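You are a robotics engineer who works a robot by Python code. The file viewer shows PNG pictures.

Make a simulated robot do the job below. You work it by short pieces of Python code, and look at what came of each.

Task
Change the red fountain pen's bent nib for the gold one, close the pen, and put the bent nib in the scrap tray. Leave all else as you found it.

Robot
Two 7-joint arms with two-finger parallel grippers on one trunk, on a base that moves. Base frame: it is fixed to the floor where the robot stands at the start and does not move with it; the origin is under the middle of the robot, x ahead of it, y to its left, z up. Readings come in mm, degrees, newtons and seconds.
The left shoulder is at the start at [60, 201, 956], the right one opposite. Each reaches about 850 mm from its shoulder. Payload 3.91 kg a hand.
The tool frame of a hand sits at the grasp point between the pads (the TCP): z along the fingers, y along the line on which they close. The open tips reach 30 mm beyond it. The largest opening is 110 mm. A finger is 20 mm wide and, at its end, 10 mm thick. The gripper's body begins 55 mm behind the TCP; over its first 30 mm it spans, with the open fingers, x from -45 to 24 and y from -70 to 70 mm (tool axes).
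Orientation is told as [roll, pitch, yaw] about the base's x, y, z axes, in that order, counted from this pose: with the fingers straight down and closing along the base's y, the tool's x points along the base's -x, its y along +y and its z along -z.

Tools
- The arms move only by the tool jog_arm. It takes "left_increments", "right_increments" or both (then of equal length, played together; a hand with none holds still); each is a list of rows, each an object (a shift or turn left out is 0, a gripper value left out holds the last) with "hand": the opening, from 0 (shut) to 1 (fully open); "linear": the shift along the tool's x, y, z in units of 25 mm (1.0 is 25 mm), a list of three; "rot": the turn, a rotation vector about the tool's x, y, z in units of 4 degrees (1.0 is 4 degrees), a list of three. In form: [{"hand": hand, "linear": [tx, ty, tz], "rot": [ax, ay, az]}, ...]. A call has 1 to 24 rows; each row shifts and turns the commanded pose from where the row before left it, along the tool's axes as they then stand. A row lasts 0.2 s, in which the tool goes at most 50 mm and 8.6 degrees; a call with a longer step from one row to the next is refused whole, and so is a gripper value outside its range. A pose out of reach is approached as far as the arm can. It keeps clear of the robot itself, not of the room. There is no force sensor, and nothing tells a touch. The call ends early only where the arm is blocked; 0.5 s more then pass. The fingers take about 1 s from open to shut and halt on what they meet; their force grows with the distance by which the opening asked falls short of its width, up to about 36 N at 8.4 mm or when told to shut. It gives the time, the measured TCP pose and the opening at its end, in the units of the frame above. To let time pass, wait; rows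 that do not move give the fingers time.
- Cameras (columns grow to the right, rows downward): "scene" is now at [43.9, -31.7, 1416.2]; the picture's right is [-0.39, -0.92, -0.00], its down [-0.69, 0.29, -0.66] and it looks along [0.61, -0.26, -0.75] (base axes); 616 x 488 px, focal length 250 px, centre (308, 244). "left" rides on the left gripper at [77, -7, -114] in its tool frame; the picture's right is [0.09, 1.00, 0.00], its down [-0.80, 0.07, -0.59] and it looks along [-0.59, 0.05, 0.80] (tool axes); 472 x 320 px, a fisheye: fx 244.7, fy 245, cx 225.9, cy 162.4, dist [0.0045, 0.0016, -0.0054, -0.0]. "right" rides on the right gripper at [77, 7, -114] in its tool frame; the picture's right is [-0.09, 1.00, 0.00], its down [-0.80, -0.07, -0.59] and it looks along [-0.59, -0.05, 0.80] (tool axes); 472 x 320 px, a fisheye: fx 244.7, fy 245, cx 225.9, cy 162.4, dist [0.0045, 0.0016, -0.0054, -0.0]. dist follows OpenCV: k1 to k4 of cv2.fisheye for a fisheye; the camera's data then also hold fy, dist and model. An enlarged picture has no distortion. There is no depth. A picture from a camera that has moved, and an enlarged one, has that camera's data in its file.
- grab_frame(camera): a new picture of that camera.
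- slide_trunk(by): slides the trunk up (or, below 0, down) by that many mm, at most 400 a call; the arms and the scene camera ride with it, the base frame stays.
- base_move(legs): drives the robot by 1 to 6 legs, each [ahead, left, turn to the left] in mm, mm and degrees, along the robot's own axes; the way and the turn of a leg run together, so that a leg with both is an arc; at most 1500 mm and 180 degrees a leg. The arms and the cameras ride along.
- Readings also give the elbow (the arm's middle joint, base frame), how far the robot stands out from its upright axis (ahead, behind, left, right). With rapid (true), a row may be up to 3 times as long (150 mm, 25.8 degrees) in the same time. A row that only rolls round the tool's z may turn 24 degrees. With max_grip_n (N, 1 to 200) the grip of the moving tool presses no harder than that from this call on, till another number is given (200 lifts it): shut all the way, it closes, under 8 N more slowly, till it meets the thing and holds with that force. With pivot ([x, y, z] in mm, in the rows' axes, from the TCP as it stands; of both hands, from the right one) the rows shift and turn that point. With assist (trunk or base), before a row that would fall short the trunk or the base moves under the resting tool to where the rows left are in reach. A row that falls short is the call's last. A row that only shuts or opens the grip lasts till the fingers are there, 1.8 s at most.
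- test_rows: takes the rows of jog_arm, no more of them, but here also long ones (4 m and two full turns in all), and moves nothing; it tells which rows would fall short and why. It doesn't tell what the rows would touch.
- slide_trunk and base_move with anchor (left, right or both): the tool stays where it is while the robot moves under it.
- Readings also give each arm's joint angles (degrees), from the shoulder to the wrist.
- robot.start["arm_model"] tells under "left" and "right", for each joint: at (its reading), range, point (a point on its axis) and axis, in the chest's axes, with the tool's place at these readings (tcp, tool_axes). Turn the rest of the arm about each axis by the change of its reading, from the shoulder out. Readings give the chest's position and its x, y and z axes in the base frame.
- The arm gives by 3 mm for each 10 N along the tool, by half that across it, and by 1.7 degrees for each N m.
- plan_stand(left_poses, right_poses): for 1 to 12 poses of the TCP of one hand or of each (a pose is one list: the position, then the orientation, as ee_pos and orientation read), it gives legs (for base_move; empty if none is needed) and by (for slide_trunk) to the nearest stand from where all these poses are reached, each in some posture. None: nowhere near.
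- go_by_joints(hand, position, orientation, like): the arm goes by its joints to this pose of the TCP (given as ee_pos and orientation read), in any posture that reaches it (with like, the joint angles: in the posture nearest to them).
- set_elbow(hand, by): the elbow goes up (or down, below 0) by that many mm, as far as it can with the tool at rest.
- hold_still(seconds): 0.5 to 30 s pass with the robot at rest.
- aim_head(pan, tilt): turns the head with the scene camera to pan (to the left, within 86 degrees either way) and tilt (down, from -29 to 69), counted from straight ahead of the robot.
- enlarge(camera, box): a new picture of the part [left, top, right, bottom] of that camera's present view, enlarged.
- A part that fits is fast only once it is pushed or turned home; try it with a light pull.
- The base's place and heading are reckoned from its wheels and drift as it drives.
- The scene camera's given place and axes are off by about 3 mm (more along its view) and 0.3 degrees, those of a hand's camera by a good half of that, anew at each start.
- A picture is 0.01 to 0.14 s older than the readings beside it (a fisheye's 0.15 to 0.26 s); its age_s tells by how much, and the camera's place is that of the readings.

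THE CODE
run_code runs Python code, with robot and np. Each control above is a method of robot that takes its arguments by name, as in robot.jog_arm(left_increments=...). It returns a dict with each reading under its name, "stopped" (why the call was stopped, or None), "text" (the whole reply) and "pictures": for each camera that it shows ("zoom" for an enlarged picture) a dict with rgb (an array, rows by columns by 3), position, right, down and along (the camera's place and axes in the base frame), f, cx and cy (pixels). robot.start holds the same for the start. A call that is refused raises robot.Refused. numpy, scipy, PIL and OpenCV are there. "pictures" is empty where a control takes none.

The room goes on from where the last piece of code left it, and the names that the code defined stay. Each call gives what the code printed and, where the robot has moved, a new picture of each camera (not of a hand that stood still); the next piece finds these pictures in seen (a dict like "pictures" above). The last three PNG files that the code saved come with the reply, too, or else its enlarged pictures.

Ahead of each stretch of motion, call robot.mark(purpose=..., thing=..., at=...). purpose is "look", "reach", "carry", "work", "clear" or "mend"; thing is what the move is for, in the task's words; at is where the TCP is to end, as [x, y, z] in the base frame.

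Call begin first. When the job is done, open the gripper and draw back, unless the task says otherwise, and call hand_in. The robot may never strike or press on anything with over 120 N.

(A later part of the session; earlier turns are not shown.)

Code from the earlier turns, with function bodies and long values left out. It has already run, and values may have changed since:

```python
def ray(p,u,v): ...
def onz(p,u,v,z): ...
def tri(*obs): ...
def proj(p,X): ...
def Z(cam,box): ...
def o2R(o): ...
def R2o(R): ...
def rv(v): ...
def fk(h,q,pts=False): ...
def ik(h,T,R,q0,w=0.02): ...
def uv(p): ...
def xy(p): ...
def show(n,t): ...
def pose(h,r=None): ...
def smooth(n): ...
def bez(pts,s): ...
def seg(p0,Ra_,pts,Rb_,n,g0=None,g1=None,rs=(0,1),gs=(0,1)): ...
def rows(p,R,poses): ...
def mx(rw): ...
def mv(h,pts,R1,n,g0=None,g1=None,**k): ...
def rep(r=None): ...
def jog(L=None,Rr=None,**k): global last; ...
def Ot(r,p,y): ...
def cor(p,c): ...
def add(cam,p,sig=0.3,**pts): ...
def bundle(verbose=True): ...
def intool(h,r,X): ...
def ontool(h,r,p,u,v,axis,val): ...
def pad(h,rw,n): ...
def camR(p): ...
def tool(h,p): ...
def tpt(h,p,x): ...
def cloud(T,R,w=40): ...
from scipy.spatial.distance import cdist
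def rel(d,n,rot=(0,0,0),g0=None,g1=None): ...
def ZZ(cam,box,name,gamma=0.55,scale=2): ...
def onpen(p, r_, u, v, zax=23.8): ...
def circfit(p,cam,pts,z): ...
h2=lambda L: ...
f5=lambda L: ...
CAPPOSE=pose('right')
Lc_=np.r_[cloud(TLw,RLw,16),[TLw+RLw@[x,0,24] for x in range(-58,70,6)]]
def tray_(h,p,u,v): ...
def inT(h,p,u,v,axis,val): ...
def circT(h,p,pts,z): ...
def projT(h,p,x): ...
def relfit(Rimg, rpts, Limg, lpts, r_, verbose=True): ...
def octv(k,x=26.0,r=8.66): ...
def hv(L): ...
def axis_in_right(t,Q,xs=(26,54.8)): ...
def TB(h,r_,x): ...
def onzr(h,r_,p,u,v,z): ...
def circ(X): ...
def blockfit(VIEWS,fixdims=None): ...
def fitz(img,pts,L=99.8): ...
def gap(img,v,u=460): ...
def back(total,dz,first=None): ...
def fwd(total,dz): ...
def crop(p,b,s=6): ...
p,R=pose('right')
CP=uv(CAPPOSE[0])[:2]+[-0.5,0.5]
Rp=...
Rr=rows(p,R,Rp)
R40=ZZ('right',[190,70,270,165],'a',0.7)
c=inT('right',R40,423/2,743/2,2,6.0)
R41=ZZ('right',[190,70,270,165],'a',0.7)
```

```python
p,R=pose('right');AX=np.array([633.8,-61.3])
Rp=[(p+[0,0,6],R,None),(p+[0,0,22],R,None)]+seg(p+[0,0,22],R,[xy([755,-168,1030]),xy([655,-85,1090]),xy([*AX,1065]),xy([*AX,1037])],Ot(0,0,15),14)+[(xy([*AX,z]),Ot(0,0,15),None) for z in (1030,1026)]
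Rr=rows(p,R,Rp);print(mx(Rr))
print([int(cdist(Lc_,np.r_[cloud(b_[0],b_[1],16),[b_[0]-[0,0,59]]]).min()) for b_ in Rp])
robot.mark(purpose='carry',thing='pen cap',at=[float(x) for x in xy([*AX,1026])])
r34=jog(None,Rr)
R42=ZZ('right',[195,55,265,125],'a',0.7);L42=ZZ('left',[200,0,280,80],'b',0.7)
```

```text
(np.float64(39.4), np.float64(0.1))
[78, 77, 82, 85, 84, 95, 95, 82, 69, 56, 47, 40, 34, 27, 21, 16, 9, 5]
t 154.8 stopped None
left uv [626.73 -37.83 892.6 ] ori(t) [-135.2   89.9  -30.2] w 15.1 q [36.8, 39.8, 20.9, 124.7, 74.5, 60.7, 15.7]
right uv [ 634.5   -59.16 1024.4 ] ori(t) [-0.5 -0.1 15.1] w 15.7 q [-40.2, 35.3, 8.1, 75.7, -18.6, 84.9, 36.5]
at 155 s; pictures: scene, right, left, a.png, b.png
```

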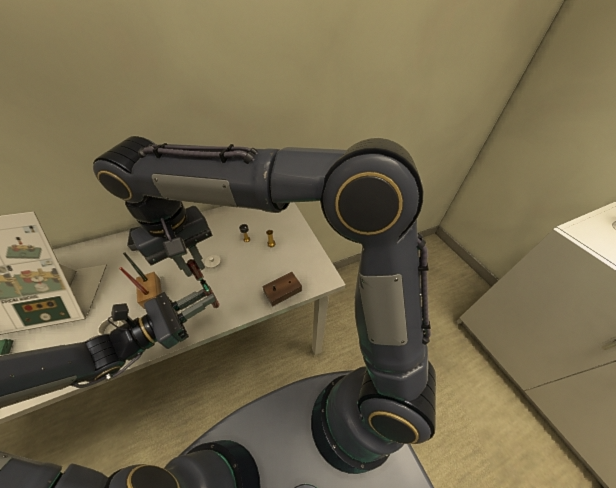

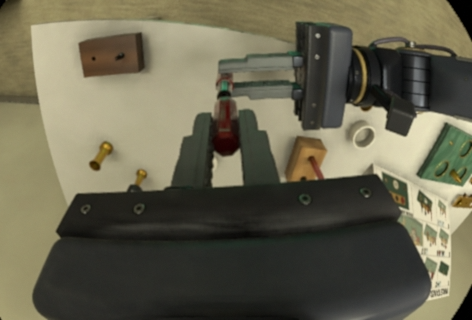

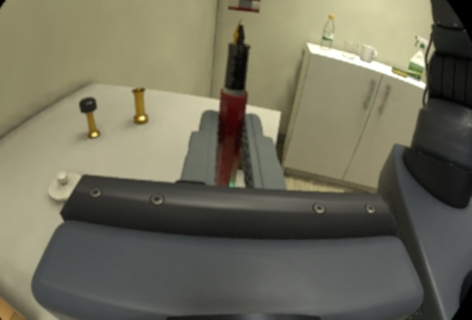

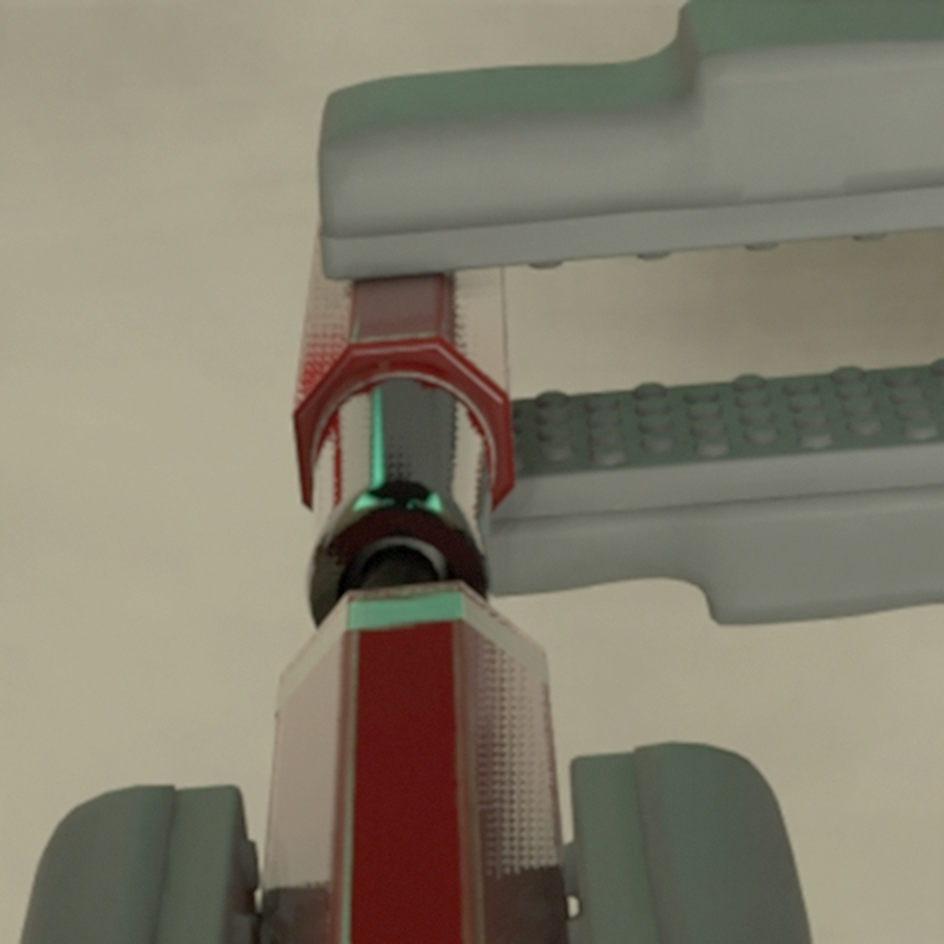

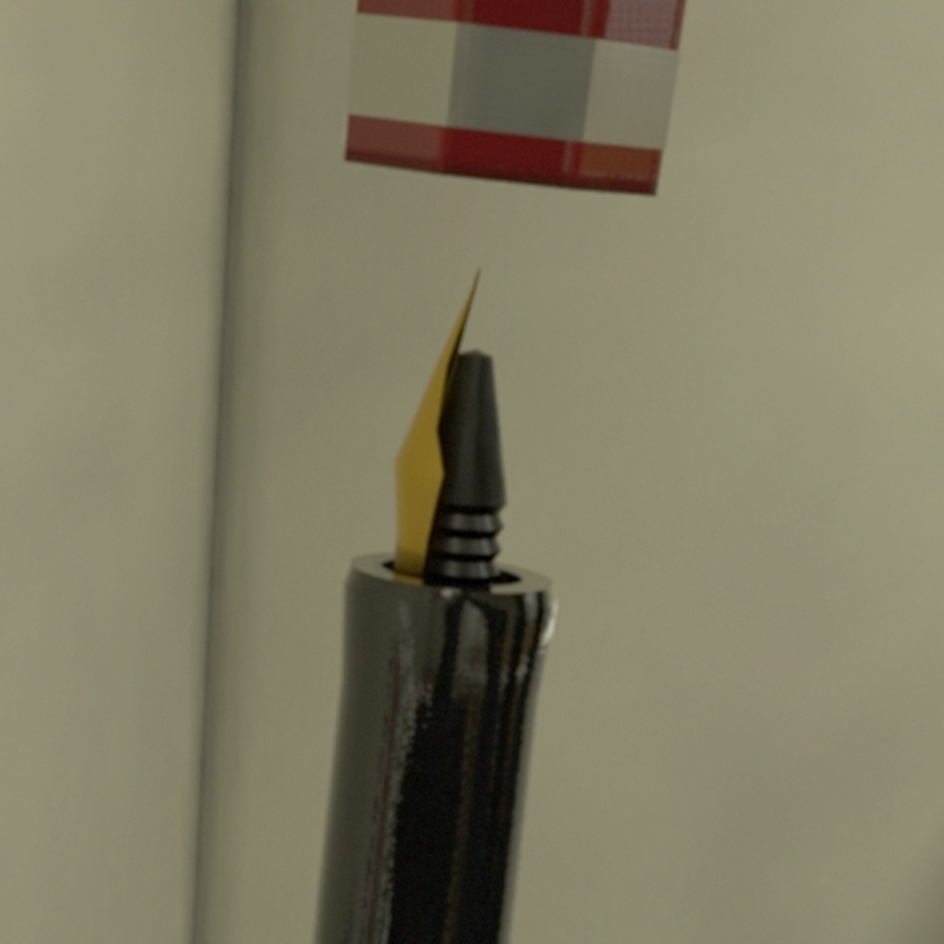

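```python
for n,(u,v) in dict(L=(345,160),R=(656,195),L2=(358,0),R2=(686,0),secL=(345,600),secR=(557,612)).items(): print(n,onpen(L42,0,u/2,v/2,20.5 if n[0]!='s' else 23.8))
print('cap base front',inT('right',R42,406/2,585/2,2,58.8),'top',inT('right',R41,435/2,778/2,2,2.5))
t,Q=relfit(R42,hv([(octv(2),303,503),(octv(1),293,415),(octv(0),348,342),(octv(7),445,337),(octv(6),510,399),(octv(5),515,487)]),L42,hv([([0.1,-0.1,58.8],500,177)]),r34)
print(t,axis_in_right(t,Q,(26,54.8,69)),Q.T@[100,0,0])
```

```text
L [73.49 -8.16 20.5 ]
R [73.47  7.93 20.5 ]
L2 [79.92 -8.13 20.5 ]
R2 [81.37  7.98 20.5 ]
secL [52.8  -6.13 23.8 ]
secR [53.26  6.24 23.8 ]
cap base front [ 8.36 -0.15 58.8 ] top [-0.02  0.09  2.5 ]
corr [ 0.43  1.71 -0.73  0.12 -0.05 -0.08] maxres 1.7453492642029527
[132.2   -0.43  22.05] [array([  0.24,  -1.05, 106.21]), array([ 0.27, -1.24, 77.41]), array([ 0.28, -1.33, 63.21])] [   0.09   -0.66 -100.  ]
at 155 s; pictures: none, as the robot has not moved
```

```python
robot.mark(purpose='work',thing='pen cap',at=[float(x) for x in xy([*AX,977])])
r35=jog(None,rel([0.05,-1.1,3],2,rot=(-0.5,0,0))+rel([0,0,13],3)+[{}],pivot=[0.2,-0.15,58.8])
R43=ZZ('right',[195,55,265,125],'a',0.7);L43=ZZ('left',[200,0,280,80],'b',0.7)
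```

```text
t 156.3 stopped None
left uv [626.73 -37.83 892.7 ] ori(t) [-133.6   89.9  -28.7] w 15.1 q [36.8, 39.8, 20.9, 124.7, 74.5, 60.7, 15.7]
right uv [ 634.36  -62.29 1008.4 ] ori(t) [ 0.3  0.1 15.1] w 15.7 q [-39.1, 35.1, 8.0, 78.6, -18.3, 81.8, 36.3]
at 156 s; pictures: scene, right, a.png, b.png
```

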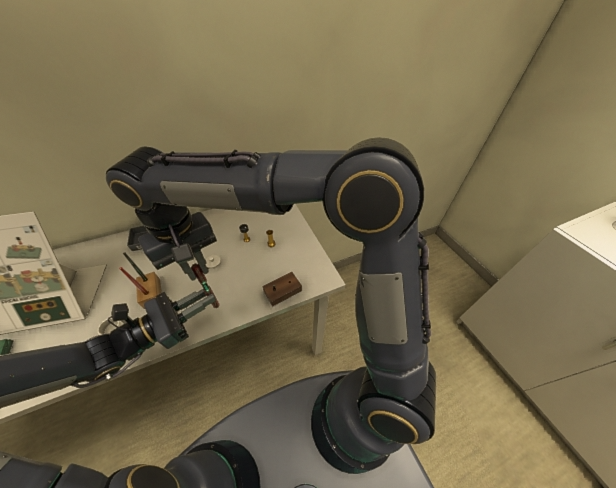

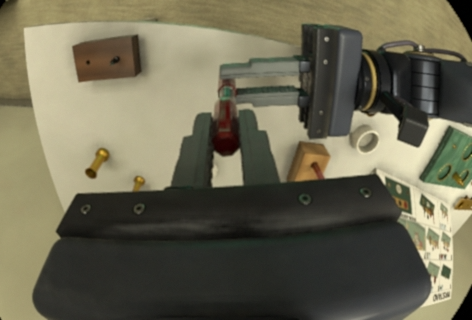

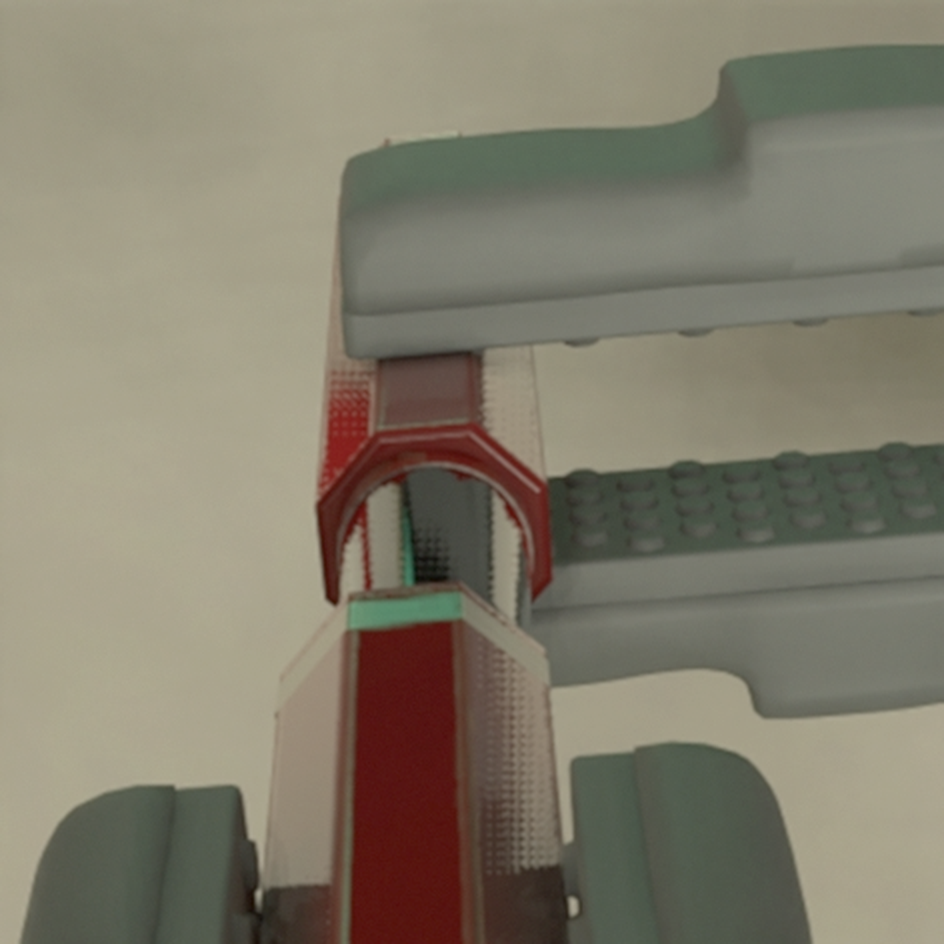

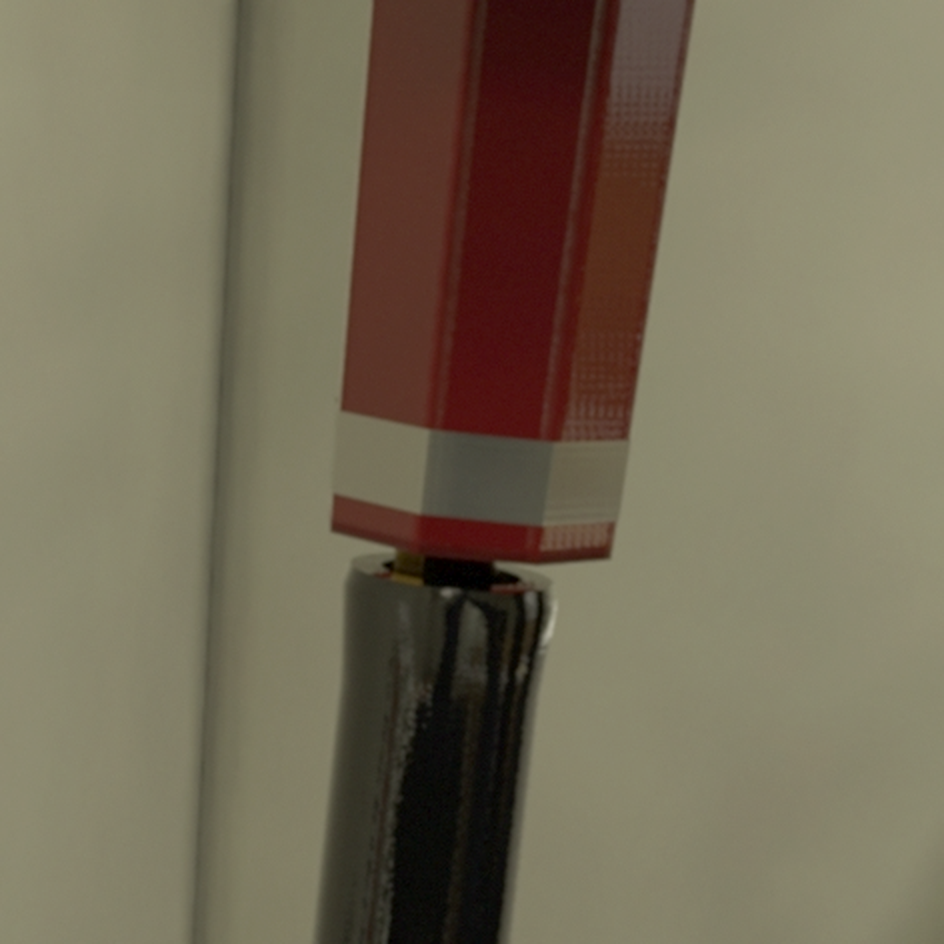

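```python
for n,(u,v) in dict(L=(331,529),R=(610,558),L2=(373,0),R2=(696,0)).items(): print(n,onpen(L43,0,u/2,v/2,21.5))
t,Q=relfit(R43,hv([(octv(2),326,601),(octv(1),316,506),(octv(0),374,430),(octv(7),479,422),(octv(6),547,485),(octv(5),553,580)]),L43,hv([([0.2,-0.15,58.8],469,538)]),r35)
print(t,axis_in_right(t,Q,(26,54.8,69)),Q.T@[100,0,0])
```

```text
L [56.67 -7.32 21.5 ]
R [56.63  8.53 21.5 ]
L2 [80.03 -7.37 21.5 ]
R2 [81.46  8.61 21.5 ]
corr [-0.49  1.27 -0.25 -0.05 -0.05 -0.1 ] maxres 2.0854992675739656
[115.18   0.04  25.5 ] [array([-0.57,  1.05, 89.18]), array([-0.43,  1.26, 60.39]), array([-0.36,  1.36, 46.19])] [   0.47    0.73 -100.  ]
at 156 s; pictures: none, as the robot has not moved
```

```python
r36=jog(None,rel([-0.6,1.2,0.8],1)+[{}])
R44=ZZ('right',[195,55,265,125],'a',0.7);L44=ZZ('left',[200,0,280,80],'b',0.7)
```

```text
t 156.8 stopped None
left uv [626.73 -37.83 892.7 ] ori(t) [-105.   90.    0.] w 15.1 q [36.8, 39.8, 20.9, 124.7, 74.5, 60.7, 15.7]
right uv [ 634.45  -59.6  1007.9 ] ori(t) [ 0.3  0.1 15.1] w 15.7 q [-39.2, 35.3, 8.0, 78.6, -18.3, 81.7, 36.4]
at 157 s; pictures: scene, left, a.png, b.png
```

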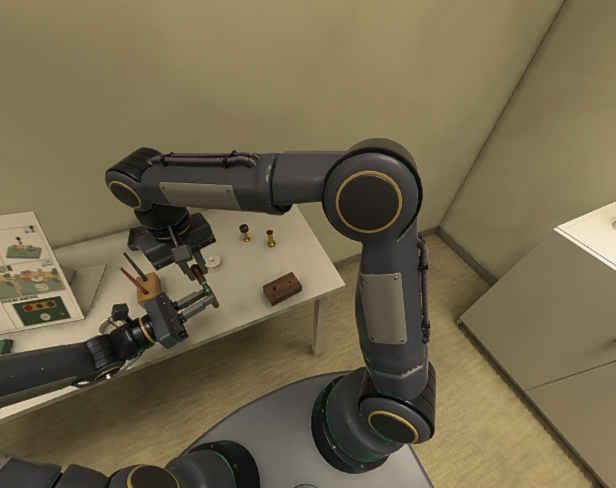

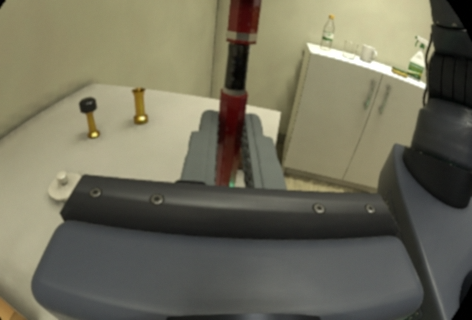

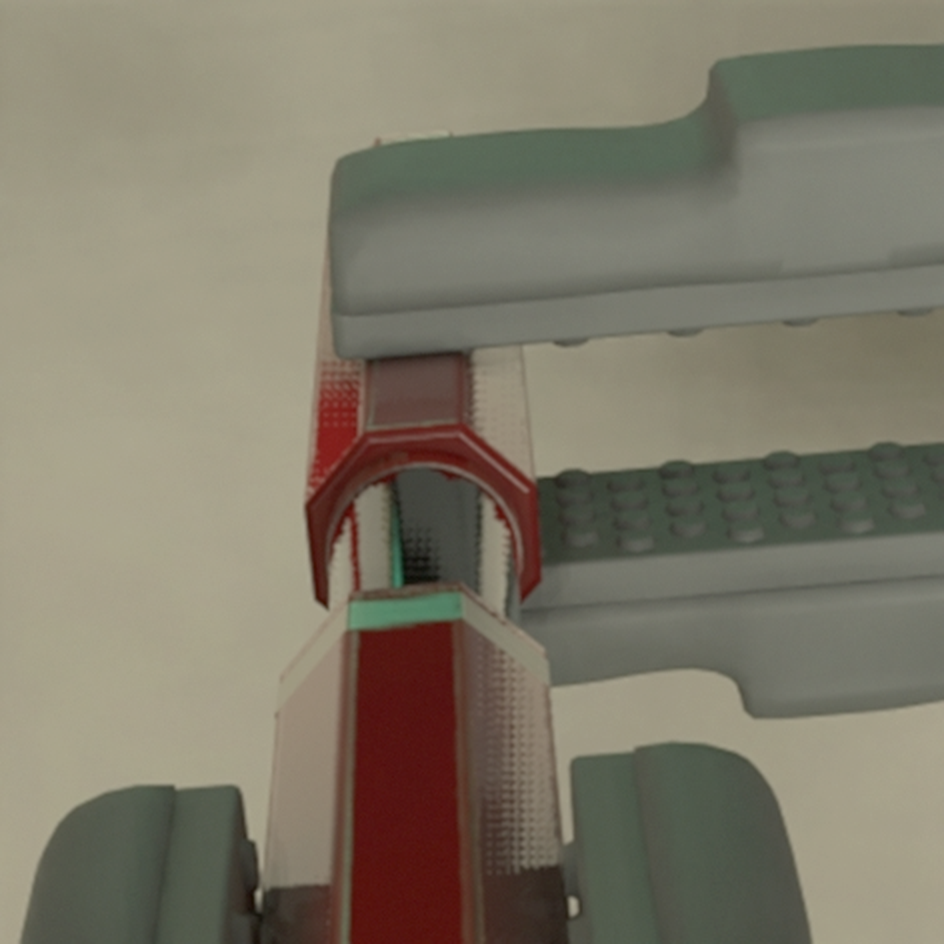

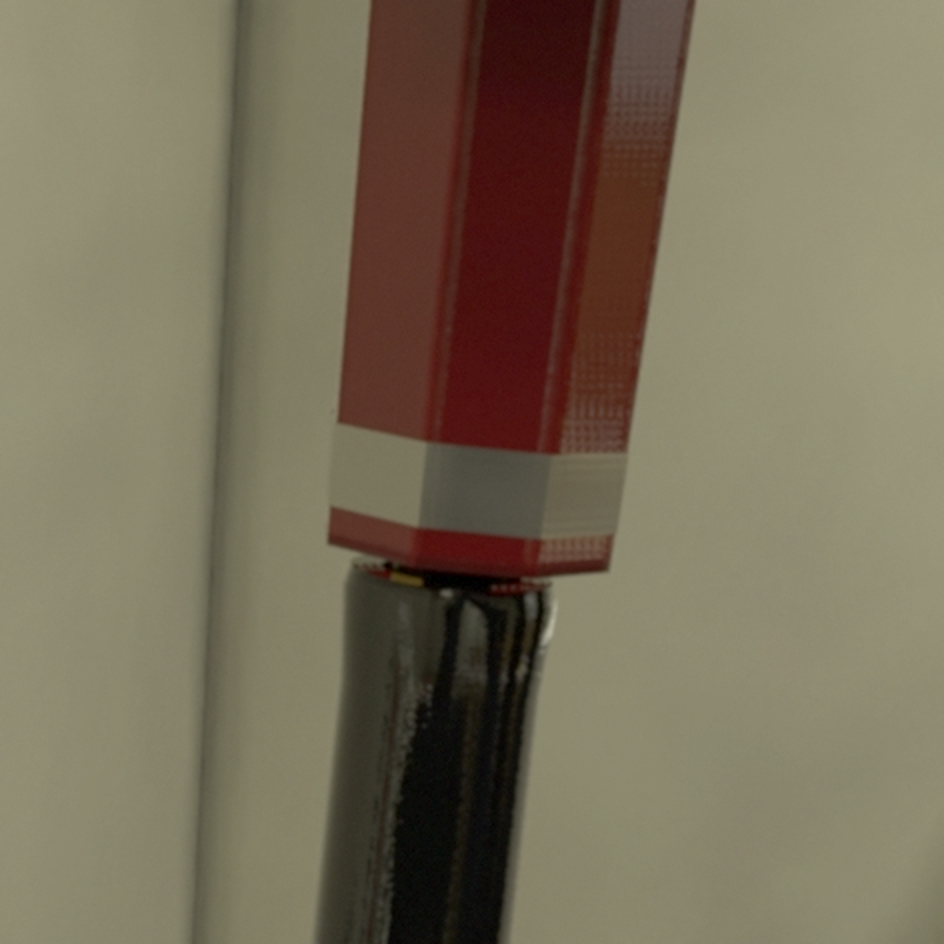

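```python
r37=jog(None,rel([-0.4,0.5,0.4],1)+rel([0,0,11],4))
R45=ZZ('right',[195,55,265,125],'a',0.7);L45=ZZ('left',[200,30,280,110],'b',0.7)
```

```text
t 158.1 stopped None
left uv [628.84 -37.17 890.  ] ori(t) [-6.1 89.2 98.9] w 15.1 q [36.7, 39.7, 20.6, 124.7, 74.3, 60.1, 15.8]
right uv [ 634.4   -60.36 1002.7 ] ori(t) [ 0.2 -0.1 15.2] w 15.7 q [-39.2, 35.6, 7.9, 79.0, -18.5, 80.8, 36.5]
at 158 s; pictures: scene, right, left, a.png, b.png
```

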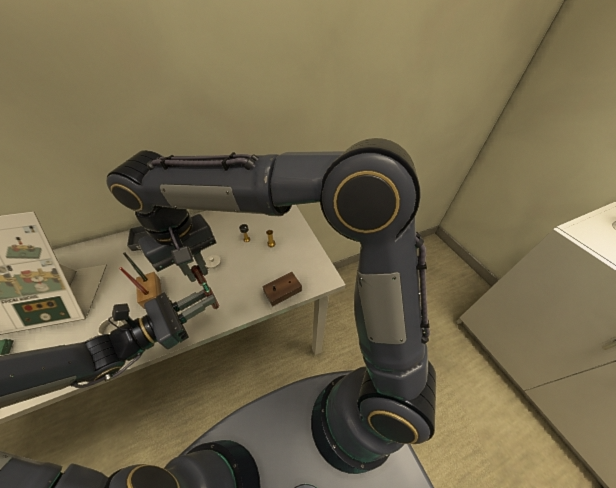

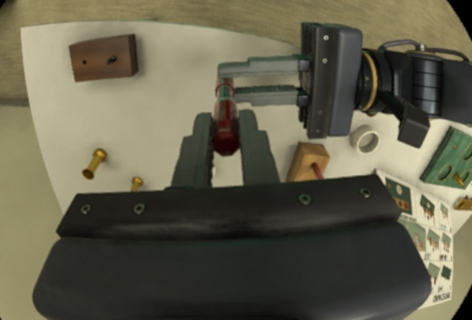

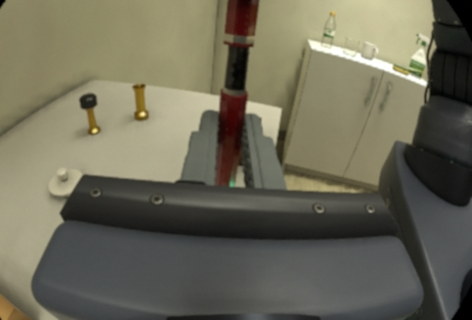

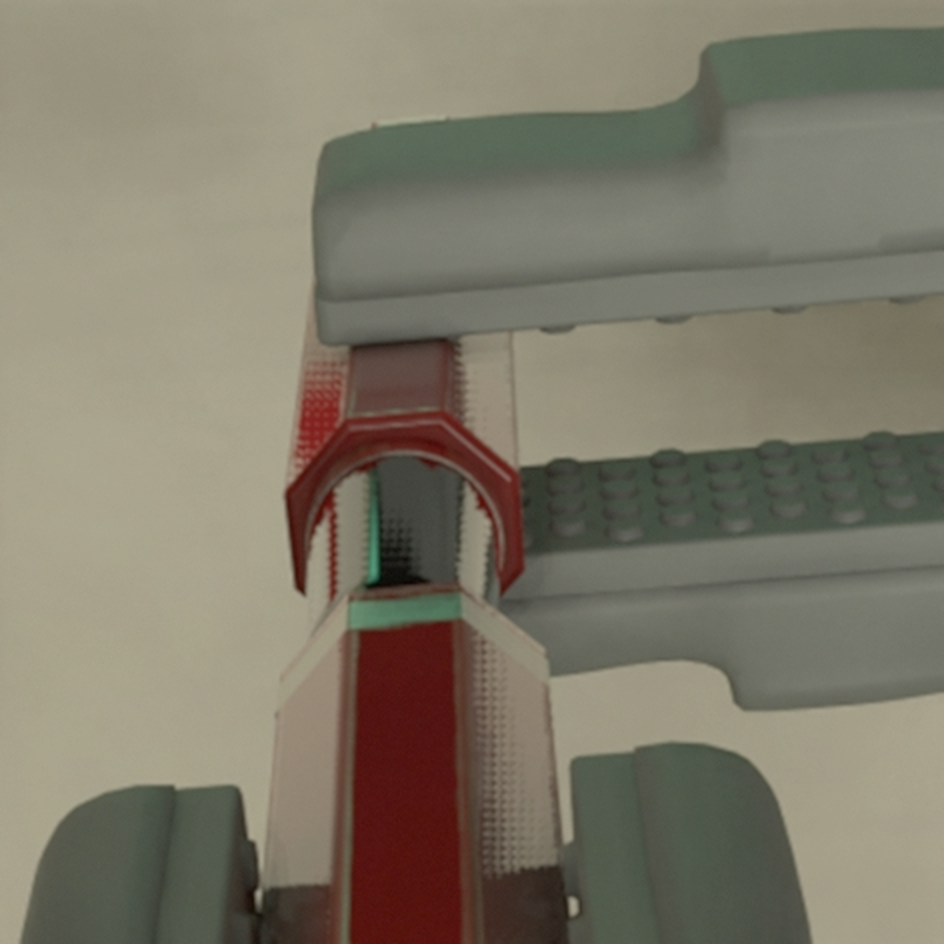

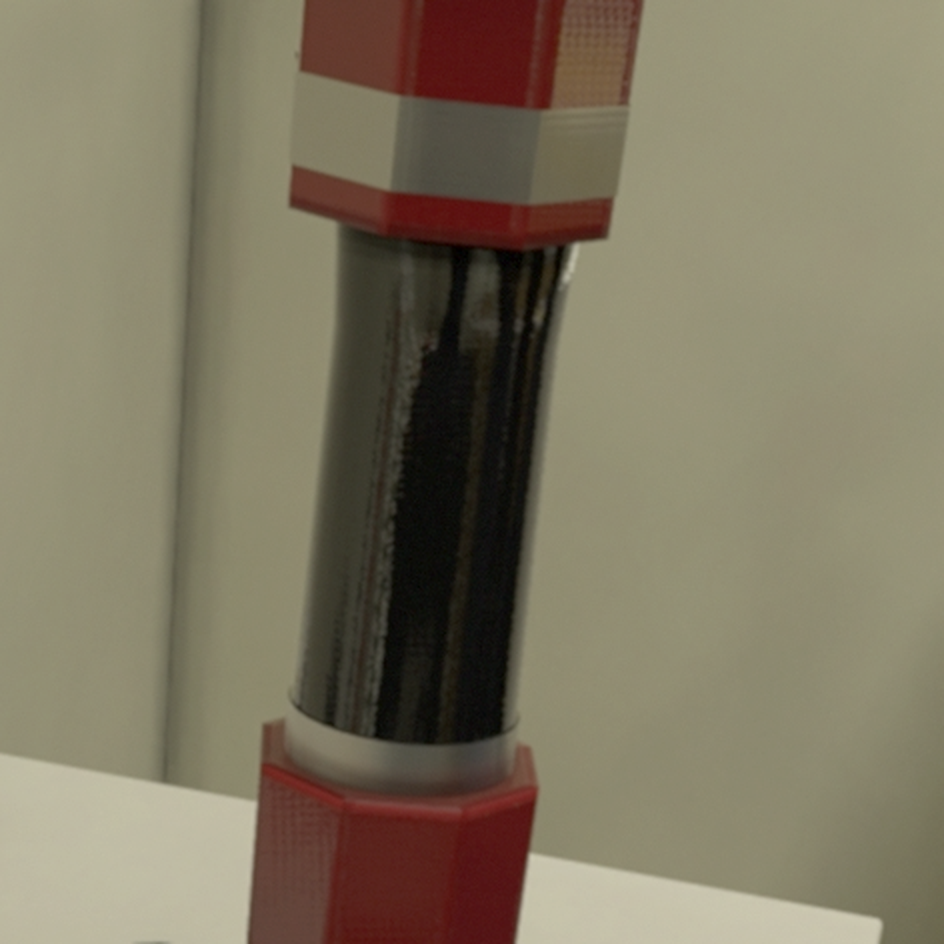

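```python
for n,(u,v) in dict(L=(289,206),R=(608,239)).items(): print(n,onpen(L45,0,u/2,v/2,20.0))
for n,(u,v) in dict(L=(339,235),R=(577,255),bL=(290,695),bR=(519,718)).items(): print(n,onpen(L45,0,u/2,v/2))
t,Q=relfit(R45,hv([(octv(2),296,591),(octv(1),286,494),(octv(0),343,418),(octv(7),448,410),(octv(6),518,473),(octv(5),524,568)]),L45,hv([([0.2,-0.15,58.8],448,215)]),r37)
print(t,axis_in_right(t,Q,(26,54.8,69)),Q.T@[100,0,0])
```

```text
L [54.56 -8.81 20.  ]
R [54.5   7.18 20.  ]
L [52.88 -6.12 23.8 ]
R [53.04  6.19 23.8 ]
bL [29.05 -6.64 23.8 ]
bR [28.89  6.58 23.8 ]
corr [ 0.23 -1.41 -0.16 -0.14 -0.07  0.15] maxres 1.8415980397713838
[113.26  -0.96  22.12] [array([ 1.11, -0.88, 87.26]), array([ 1.03, -1.15, 58.47]), array([ 0.99, -1.27, 44.27])] [  -0.29   -0.91 -100.  ]
at 158 s; pictures: none, as the robot has not moved
```

```python
robot.mark(purpose='mend',thing='pen cap',at=[float(x) for x in pose('right')[0]+[0,0,4.5]])
r38=jog(None,rel([0,0,-9],2)+rel([0.5,-0.5,-1.6],1)+[{},{}])
R46=ZZ('right',[195,55,265,125],'a',0.7);L46=ZZ('left',[200,30,280,110],'b',0.7)
```

```text
t 159.1 stopped None
left uv [626.49 -38.02 894.  ] ori(t) [-153.5   89.7  -48.7] w 15.1 q [36.8, 39.7, 20.9, 124.7, 74.5, 60.8, 15.7]
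right uv [ 635.14  -60.63 1006.8 ] ori(t) [ 0.1  0.1 15. ] w 15.7 q [-39.2, 35.3, 7.9, 78.9, -18.3, 81.4, 36.4]
at 159 s; pictures: scene, right, left, a.png, b.png
```

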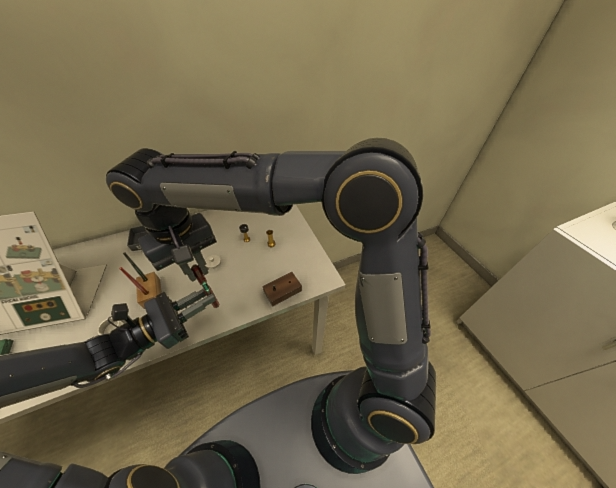

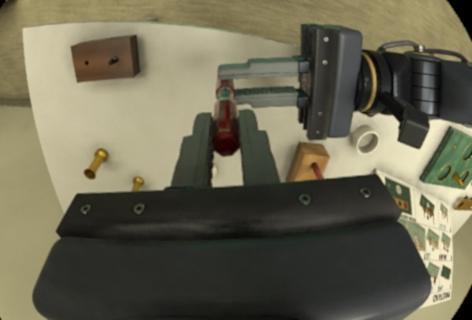

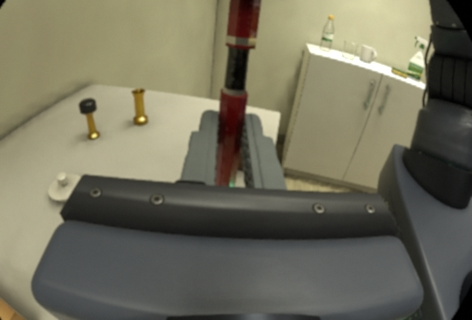

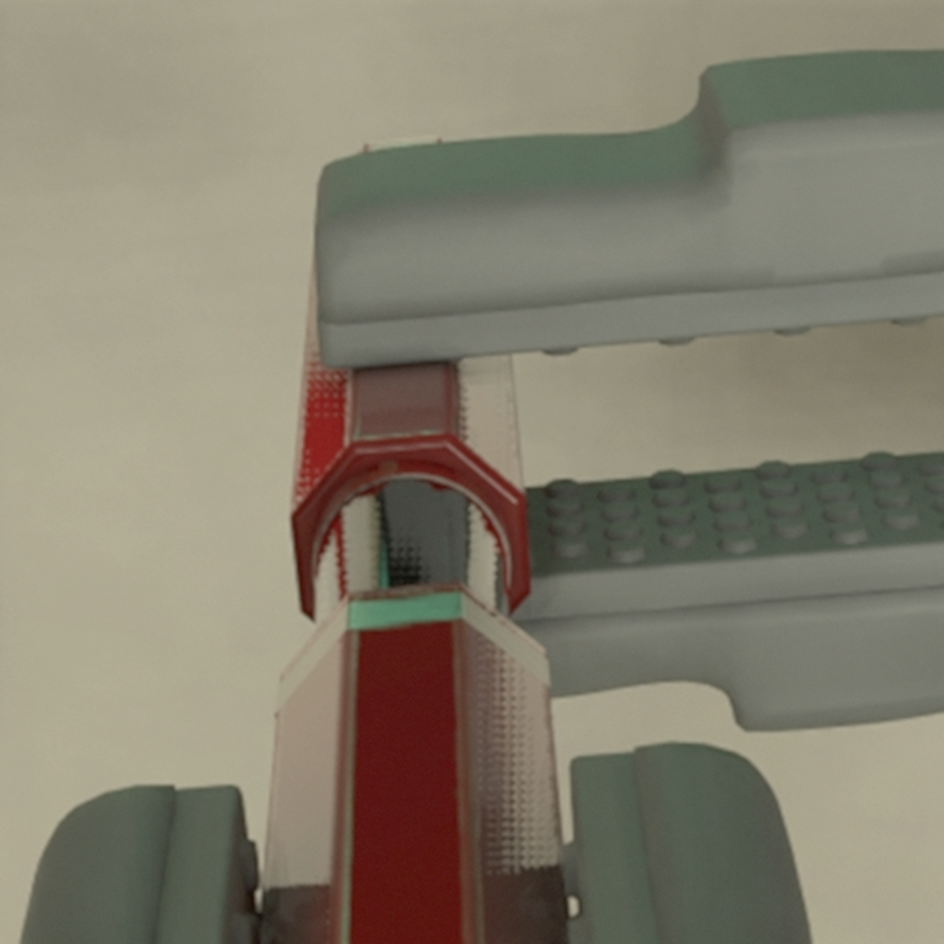

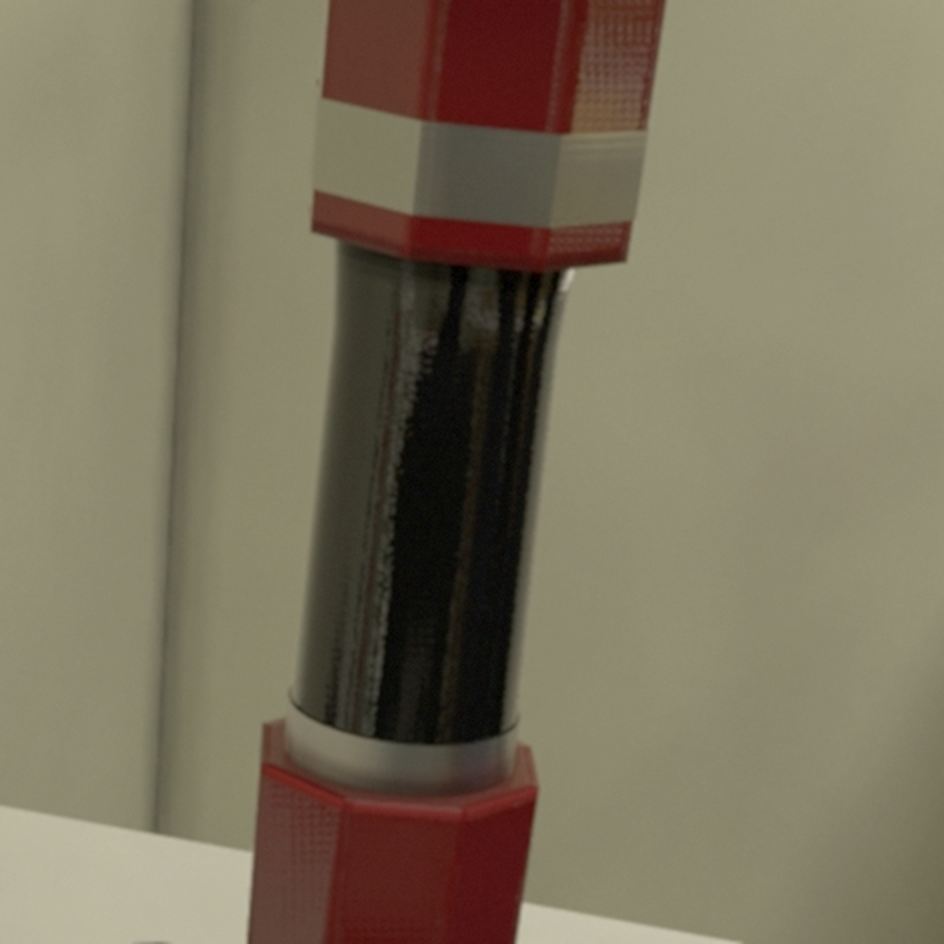

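```python
for n,(u,v) in dict(L=(312,231),R=(626,262)).items(): print(n,onpen(L46,0,u/2,v/2,20.3))
robot.mark(purpose='work',thing='pen cap',at=[float(x) for x in xy([*AX,977])])
r39=jog(None,rel([-0.2,-0.2,6],3))
R47=ZZ('right',[195,55,265,125],'a',0.7);L47=ZZ('left',[200,30,280,110],'b',0.7)
```

```text
L [53.5  -7.57 20.3 ]
R [53.5   8.29 20.3 ]
t 159.9 stopped None
left uv [626.55 -37.89 893.5 ] ori(t) [-105.   90.    0.] w 15.1 q [36.8, 39.8, 20.9, 124.7, 74.5, 60.7, 15.7]
right uv [ 635.1   -60.53 1001.2 ] ori(t) [ 0.1  0.  15. ] w 15.7 q [-39.1, 35.5, 7.8, 79.4, -18.4, 80.6, 36.4]
at 160 s; pictures: scene, right, left, a.png, b.png
```

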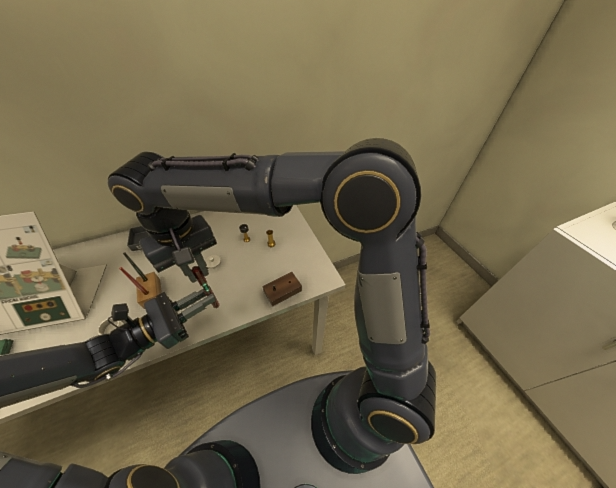

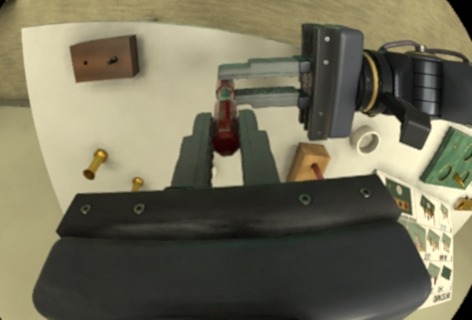

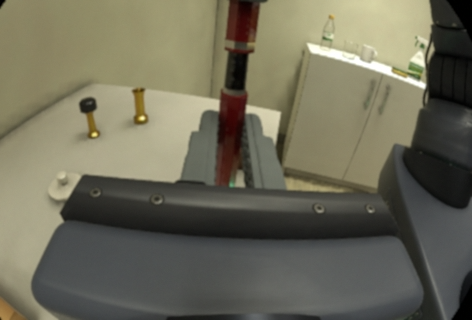

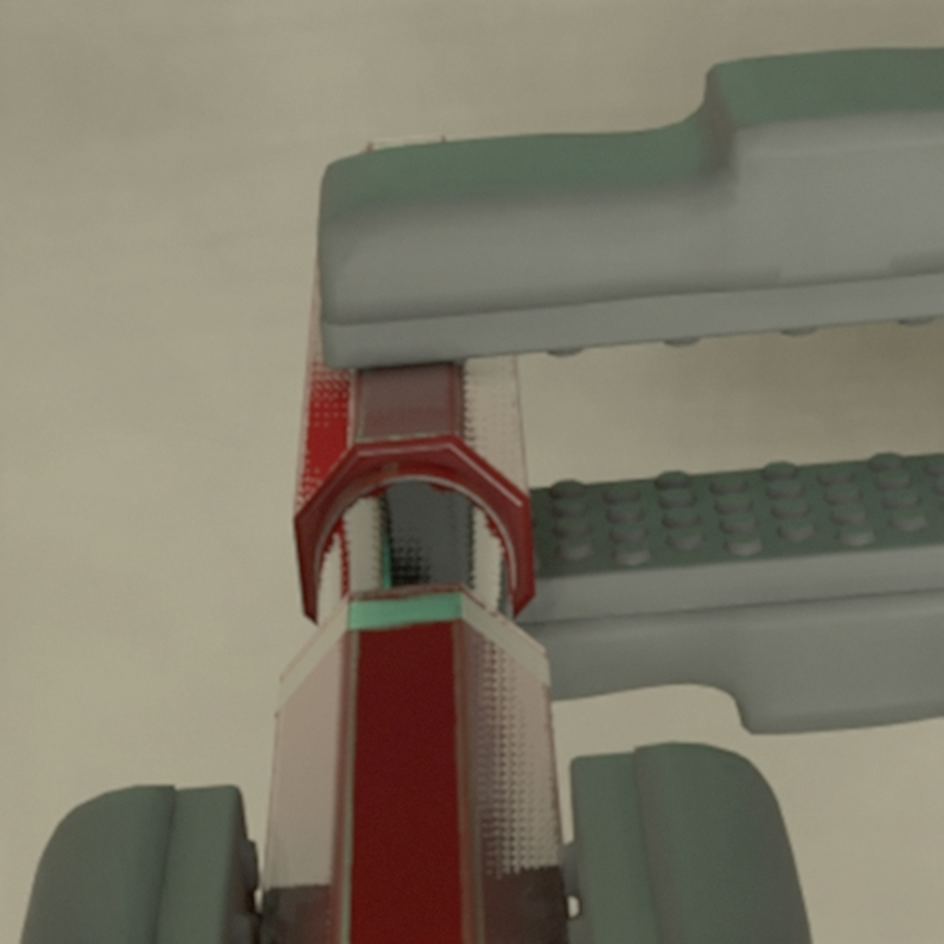

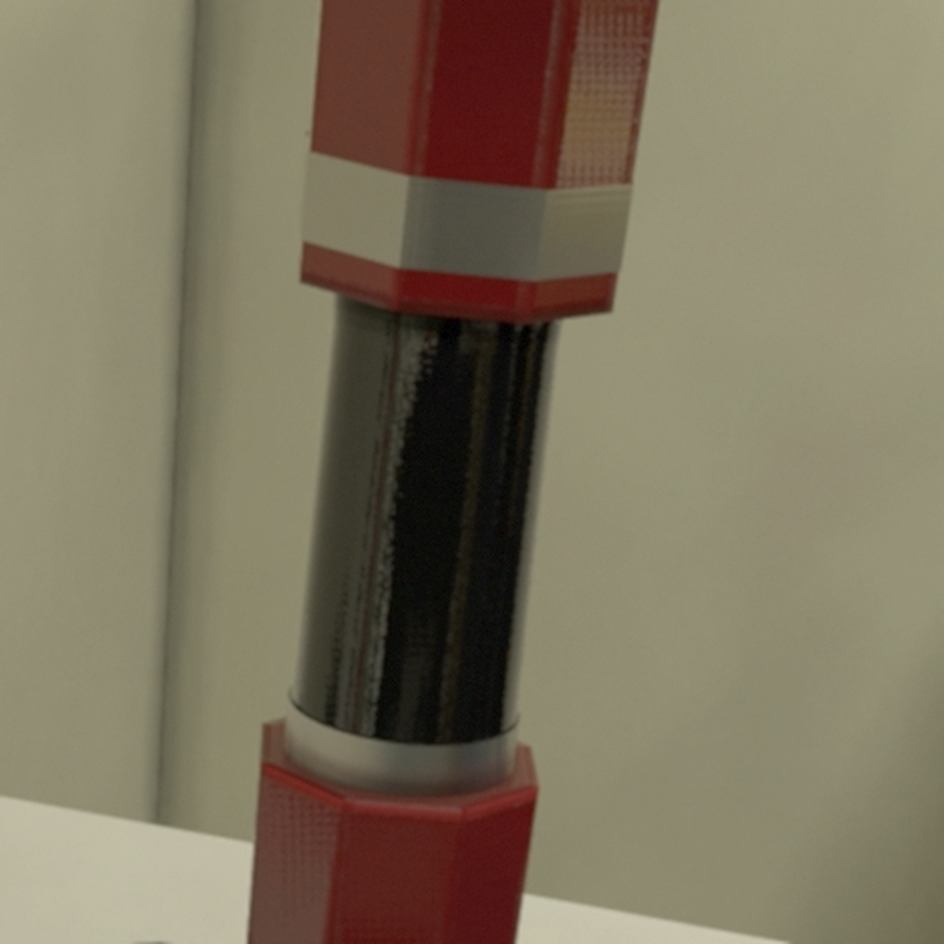

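```python
for n,(u,v) in dict(L=(301,281),R=(612,311)).items(): print(n,onpen(L47,0,u/2,v/2,20.3))
g=robot.grab_frame(camera='left');print(g['text'][:400])
L48=ZZ('left',[200,30,280,110],'b',0.7);print(L48['age_s'])
```

```text
L [51.19 -7.92 20.3 ]
R [51.2   7.95 20.3 ]
taken
0.176
at 160 s; pictures: b.png
```

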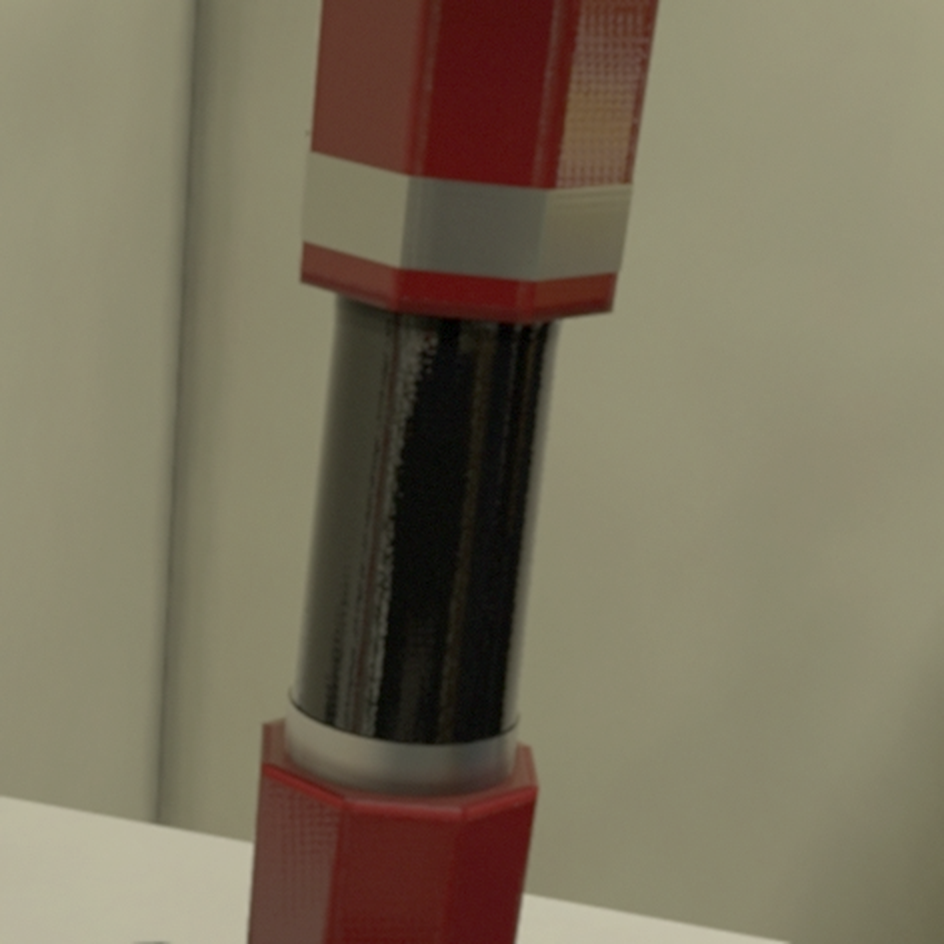

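```python
r40=jog(None,rel([0,0,17],5)+[{},{}])
R49=ZZ('right',[195,55,265,125],'a',0.7);L49=ZZ('left',[200,40,270,110],'b',0.7)
```

```text
t 161.4 stopped None
left uv [626.55 -37.89 893.5 ] ori(t) [-136.3   89.9  -31.3] w 15.1 q [36.8, 39.7, 20.9, 124.7, 74.5, 60.7, 15.7]
right uv [633.43 -60.61 983.2 ] ori(t) [ 0.1  0.1 15. ] w 15.7 q [-38.6, 36.1, 7.6, 81.8, -18.7, 77.6, 36.7]
at 161 s; pictures: scene, right, a.png, b.png
```

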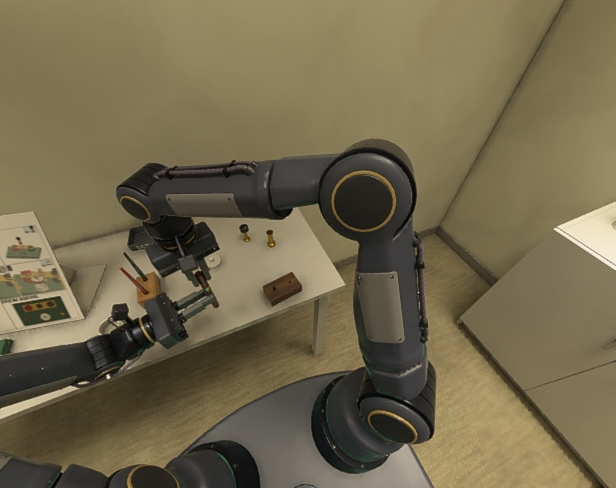

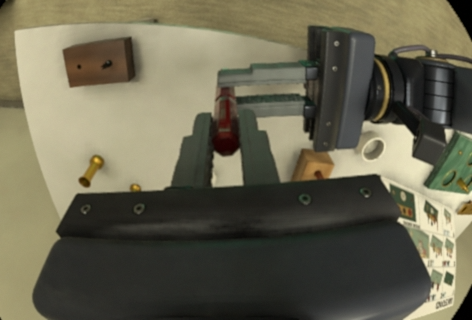

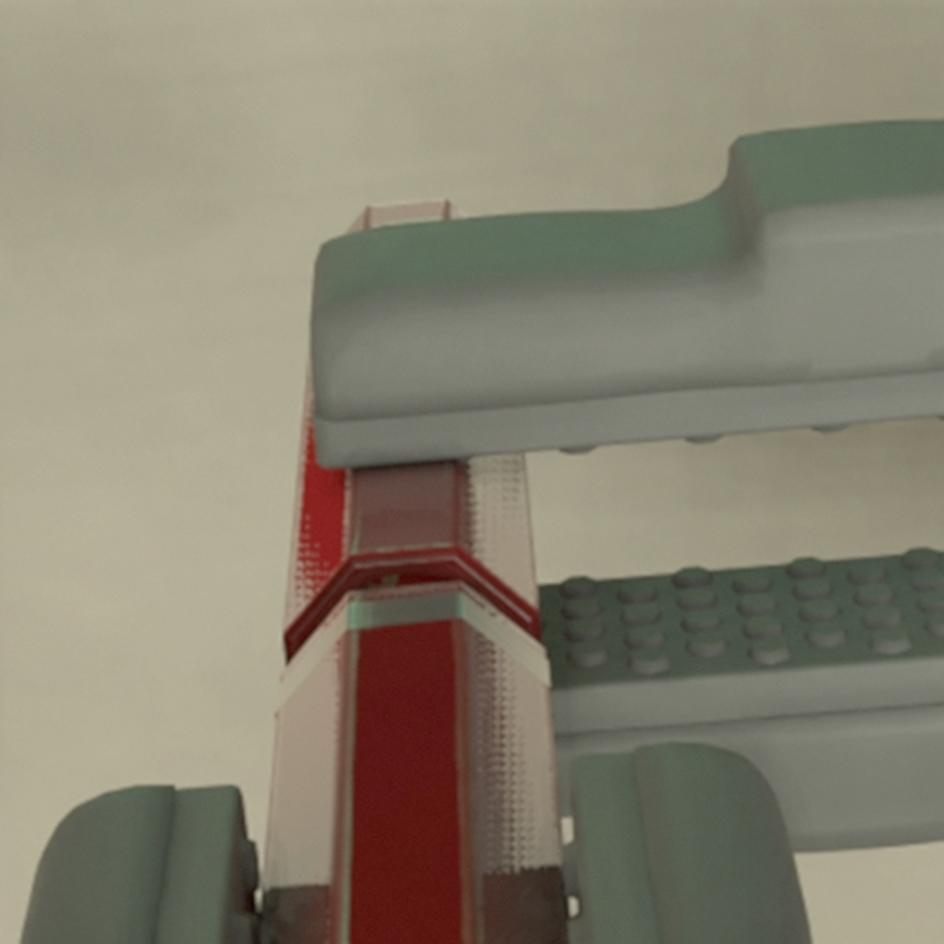

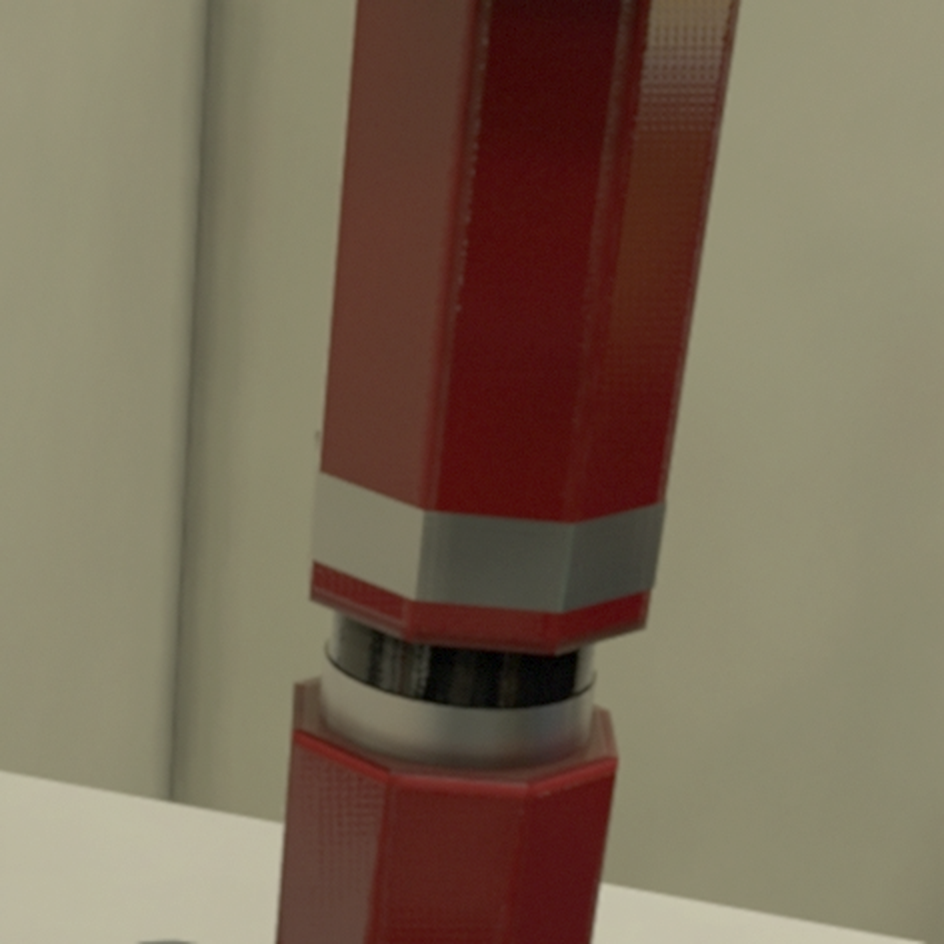

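```python
r41=jog(None,rel([-0.4,0,1.5],1)+rel([0,0,11],4)+[{},{}])
R50=ZZ('right',[195,55,265,125],'a',0.7);L50=ZZ('left',[200,40,270,110],'b',0.7)
```

```text
t 162.9 stopped None
left uv [628.64 -36.92 891.8 ] ori(t) [-10.5  89.7  94.5] w 15.1 q [36.8, 39.8, 20.7, 124.6, 74.4, 60.5, 15.7]
right uv [635.37 -59.8  974.3 ] ori(t) [ 0.1  0.  15. ] w 15.7 q [-38.5, 36.5, 7.4, 82.7, -18.9, 76.2, 36.9]
at 163 s; pictures: scene, right, left, a.png, b.png
```

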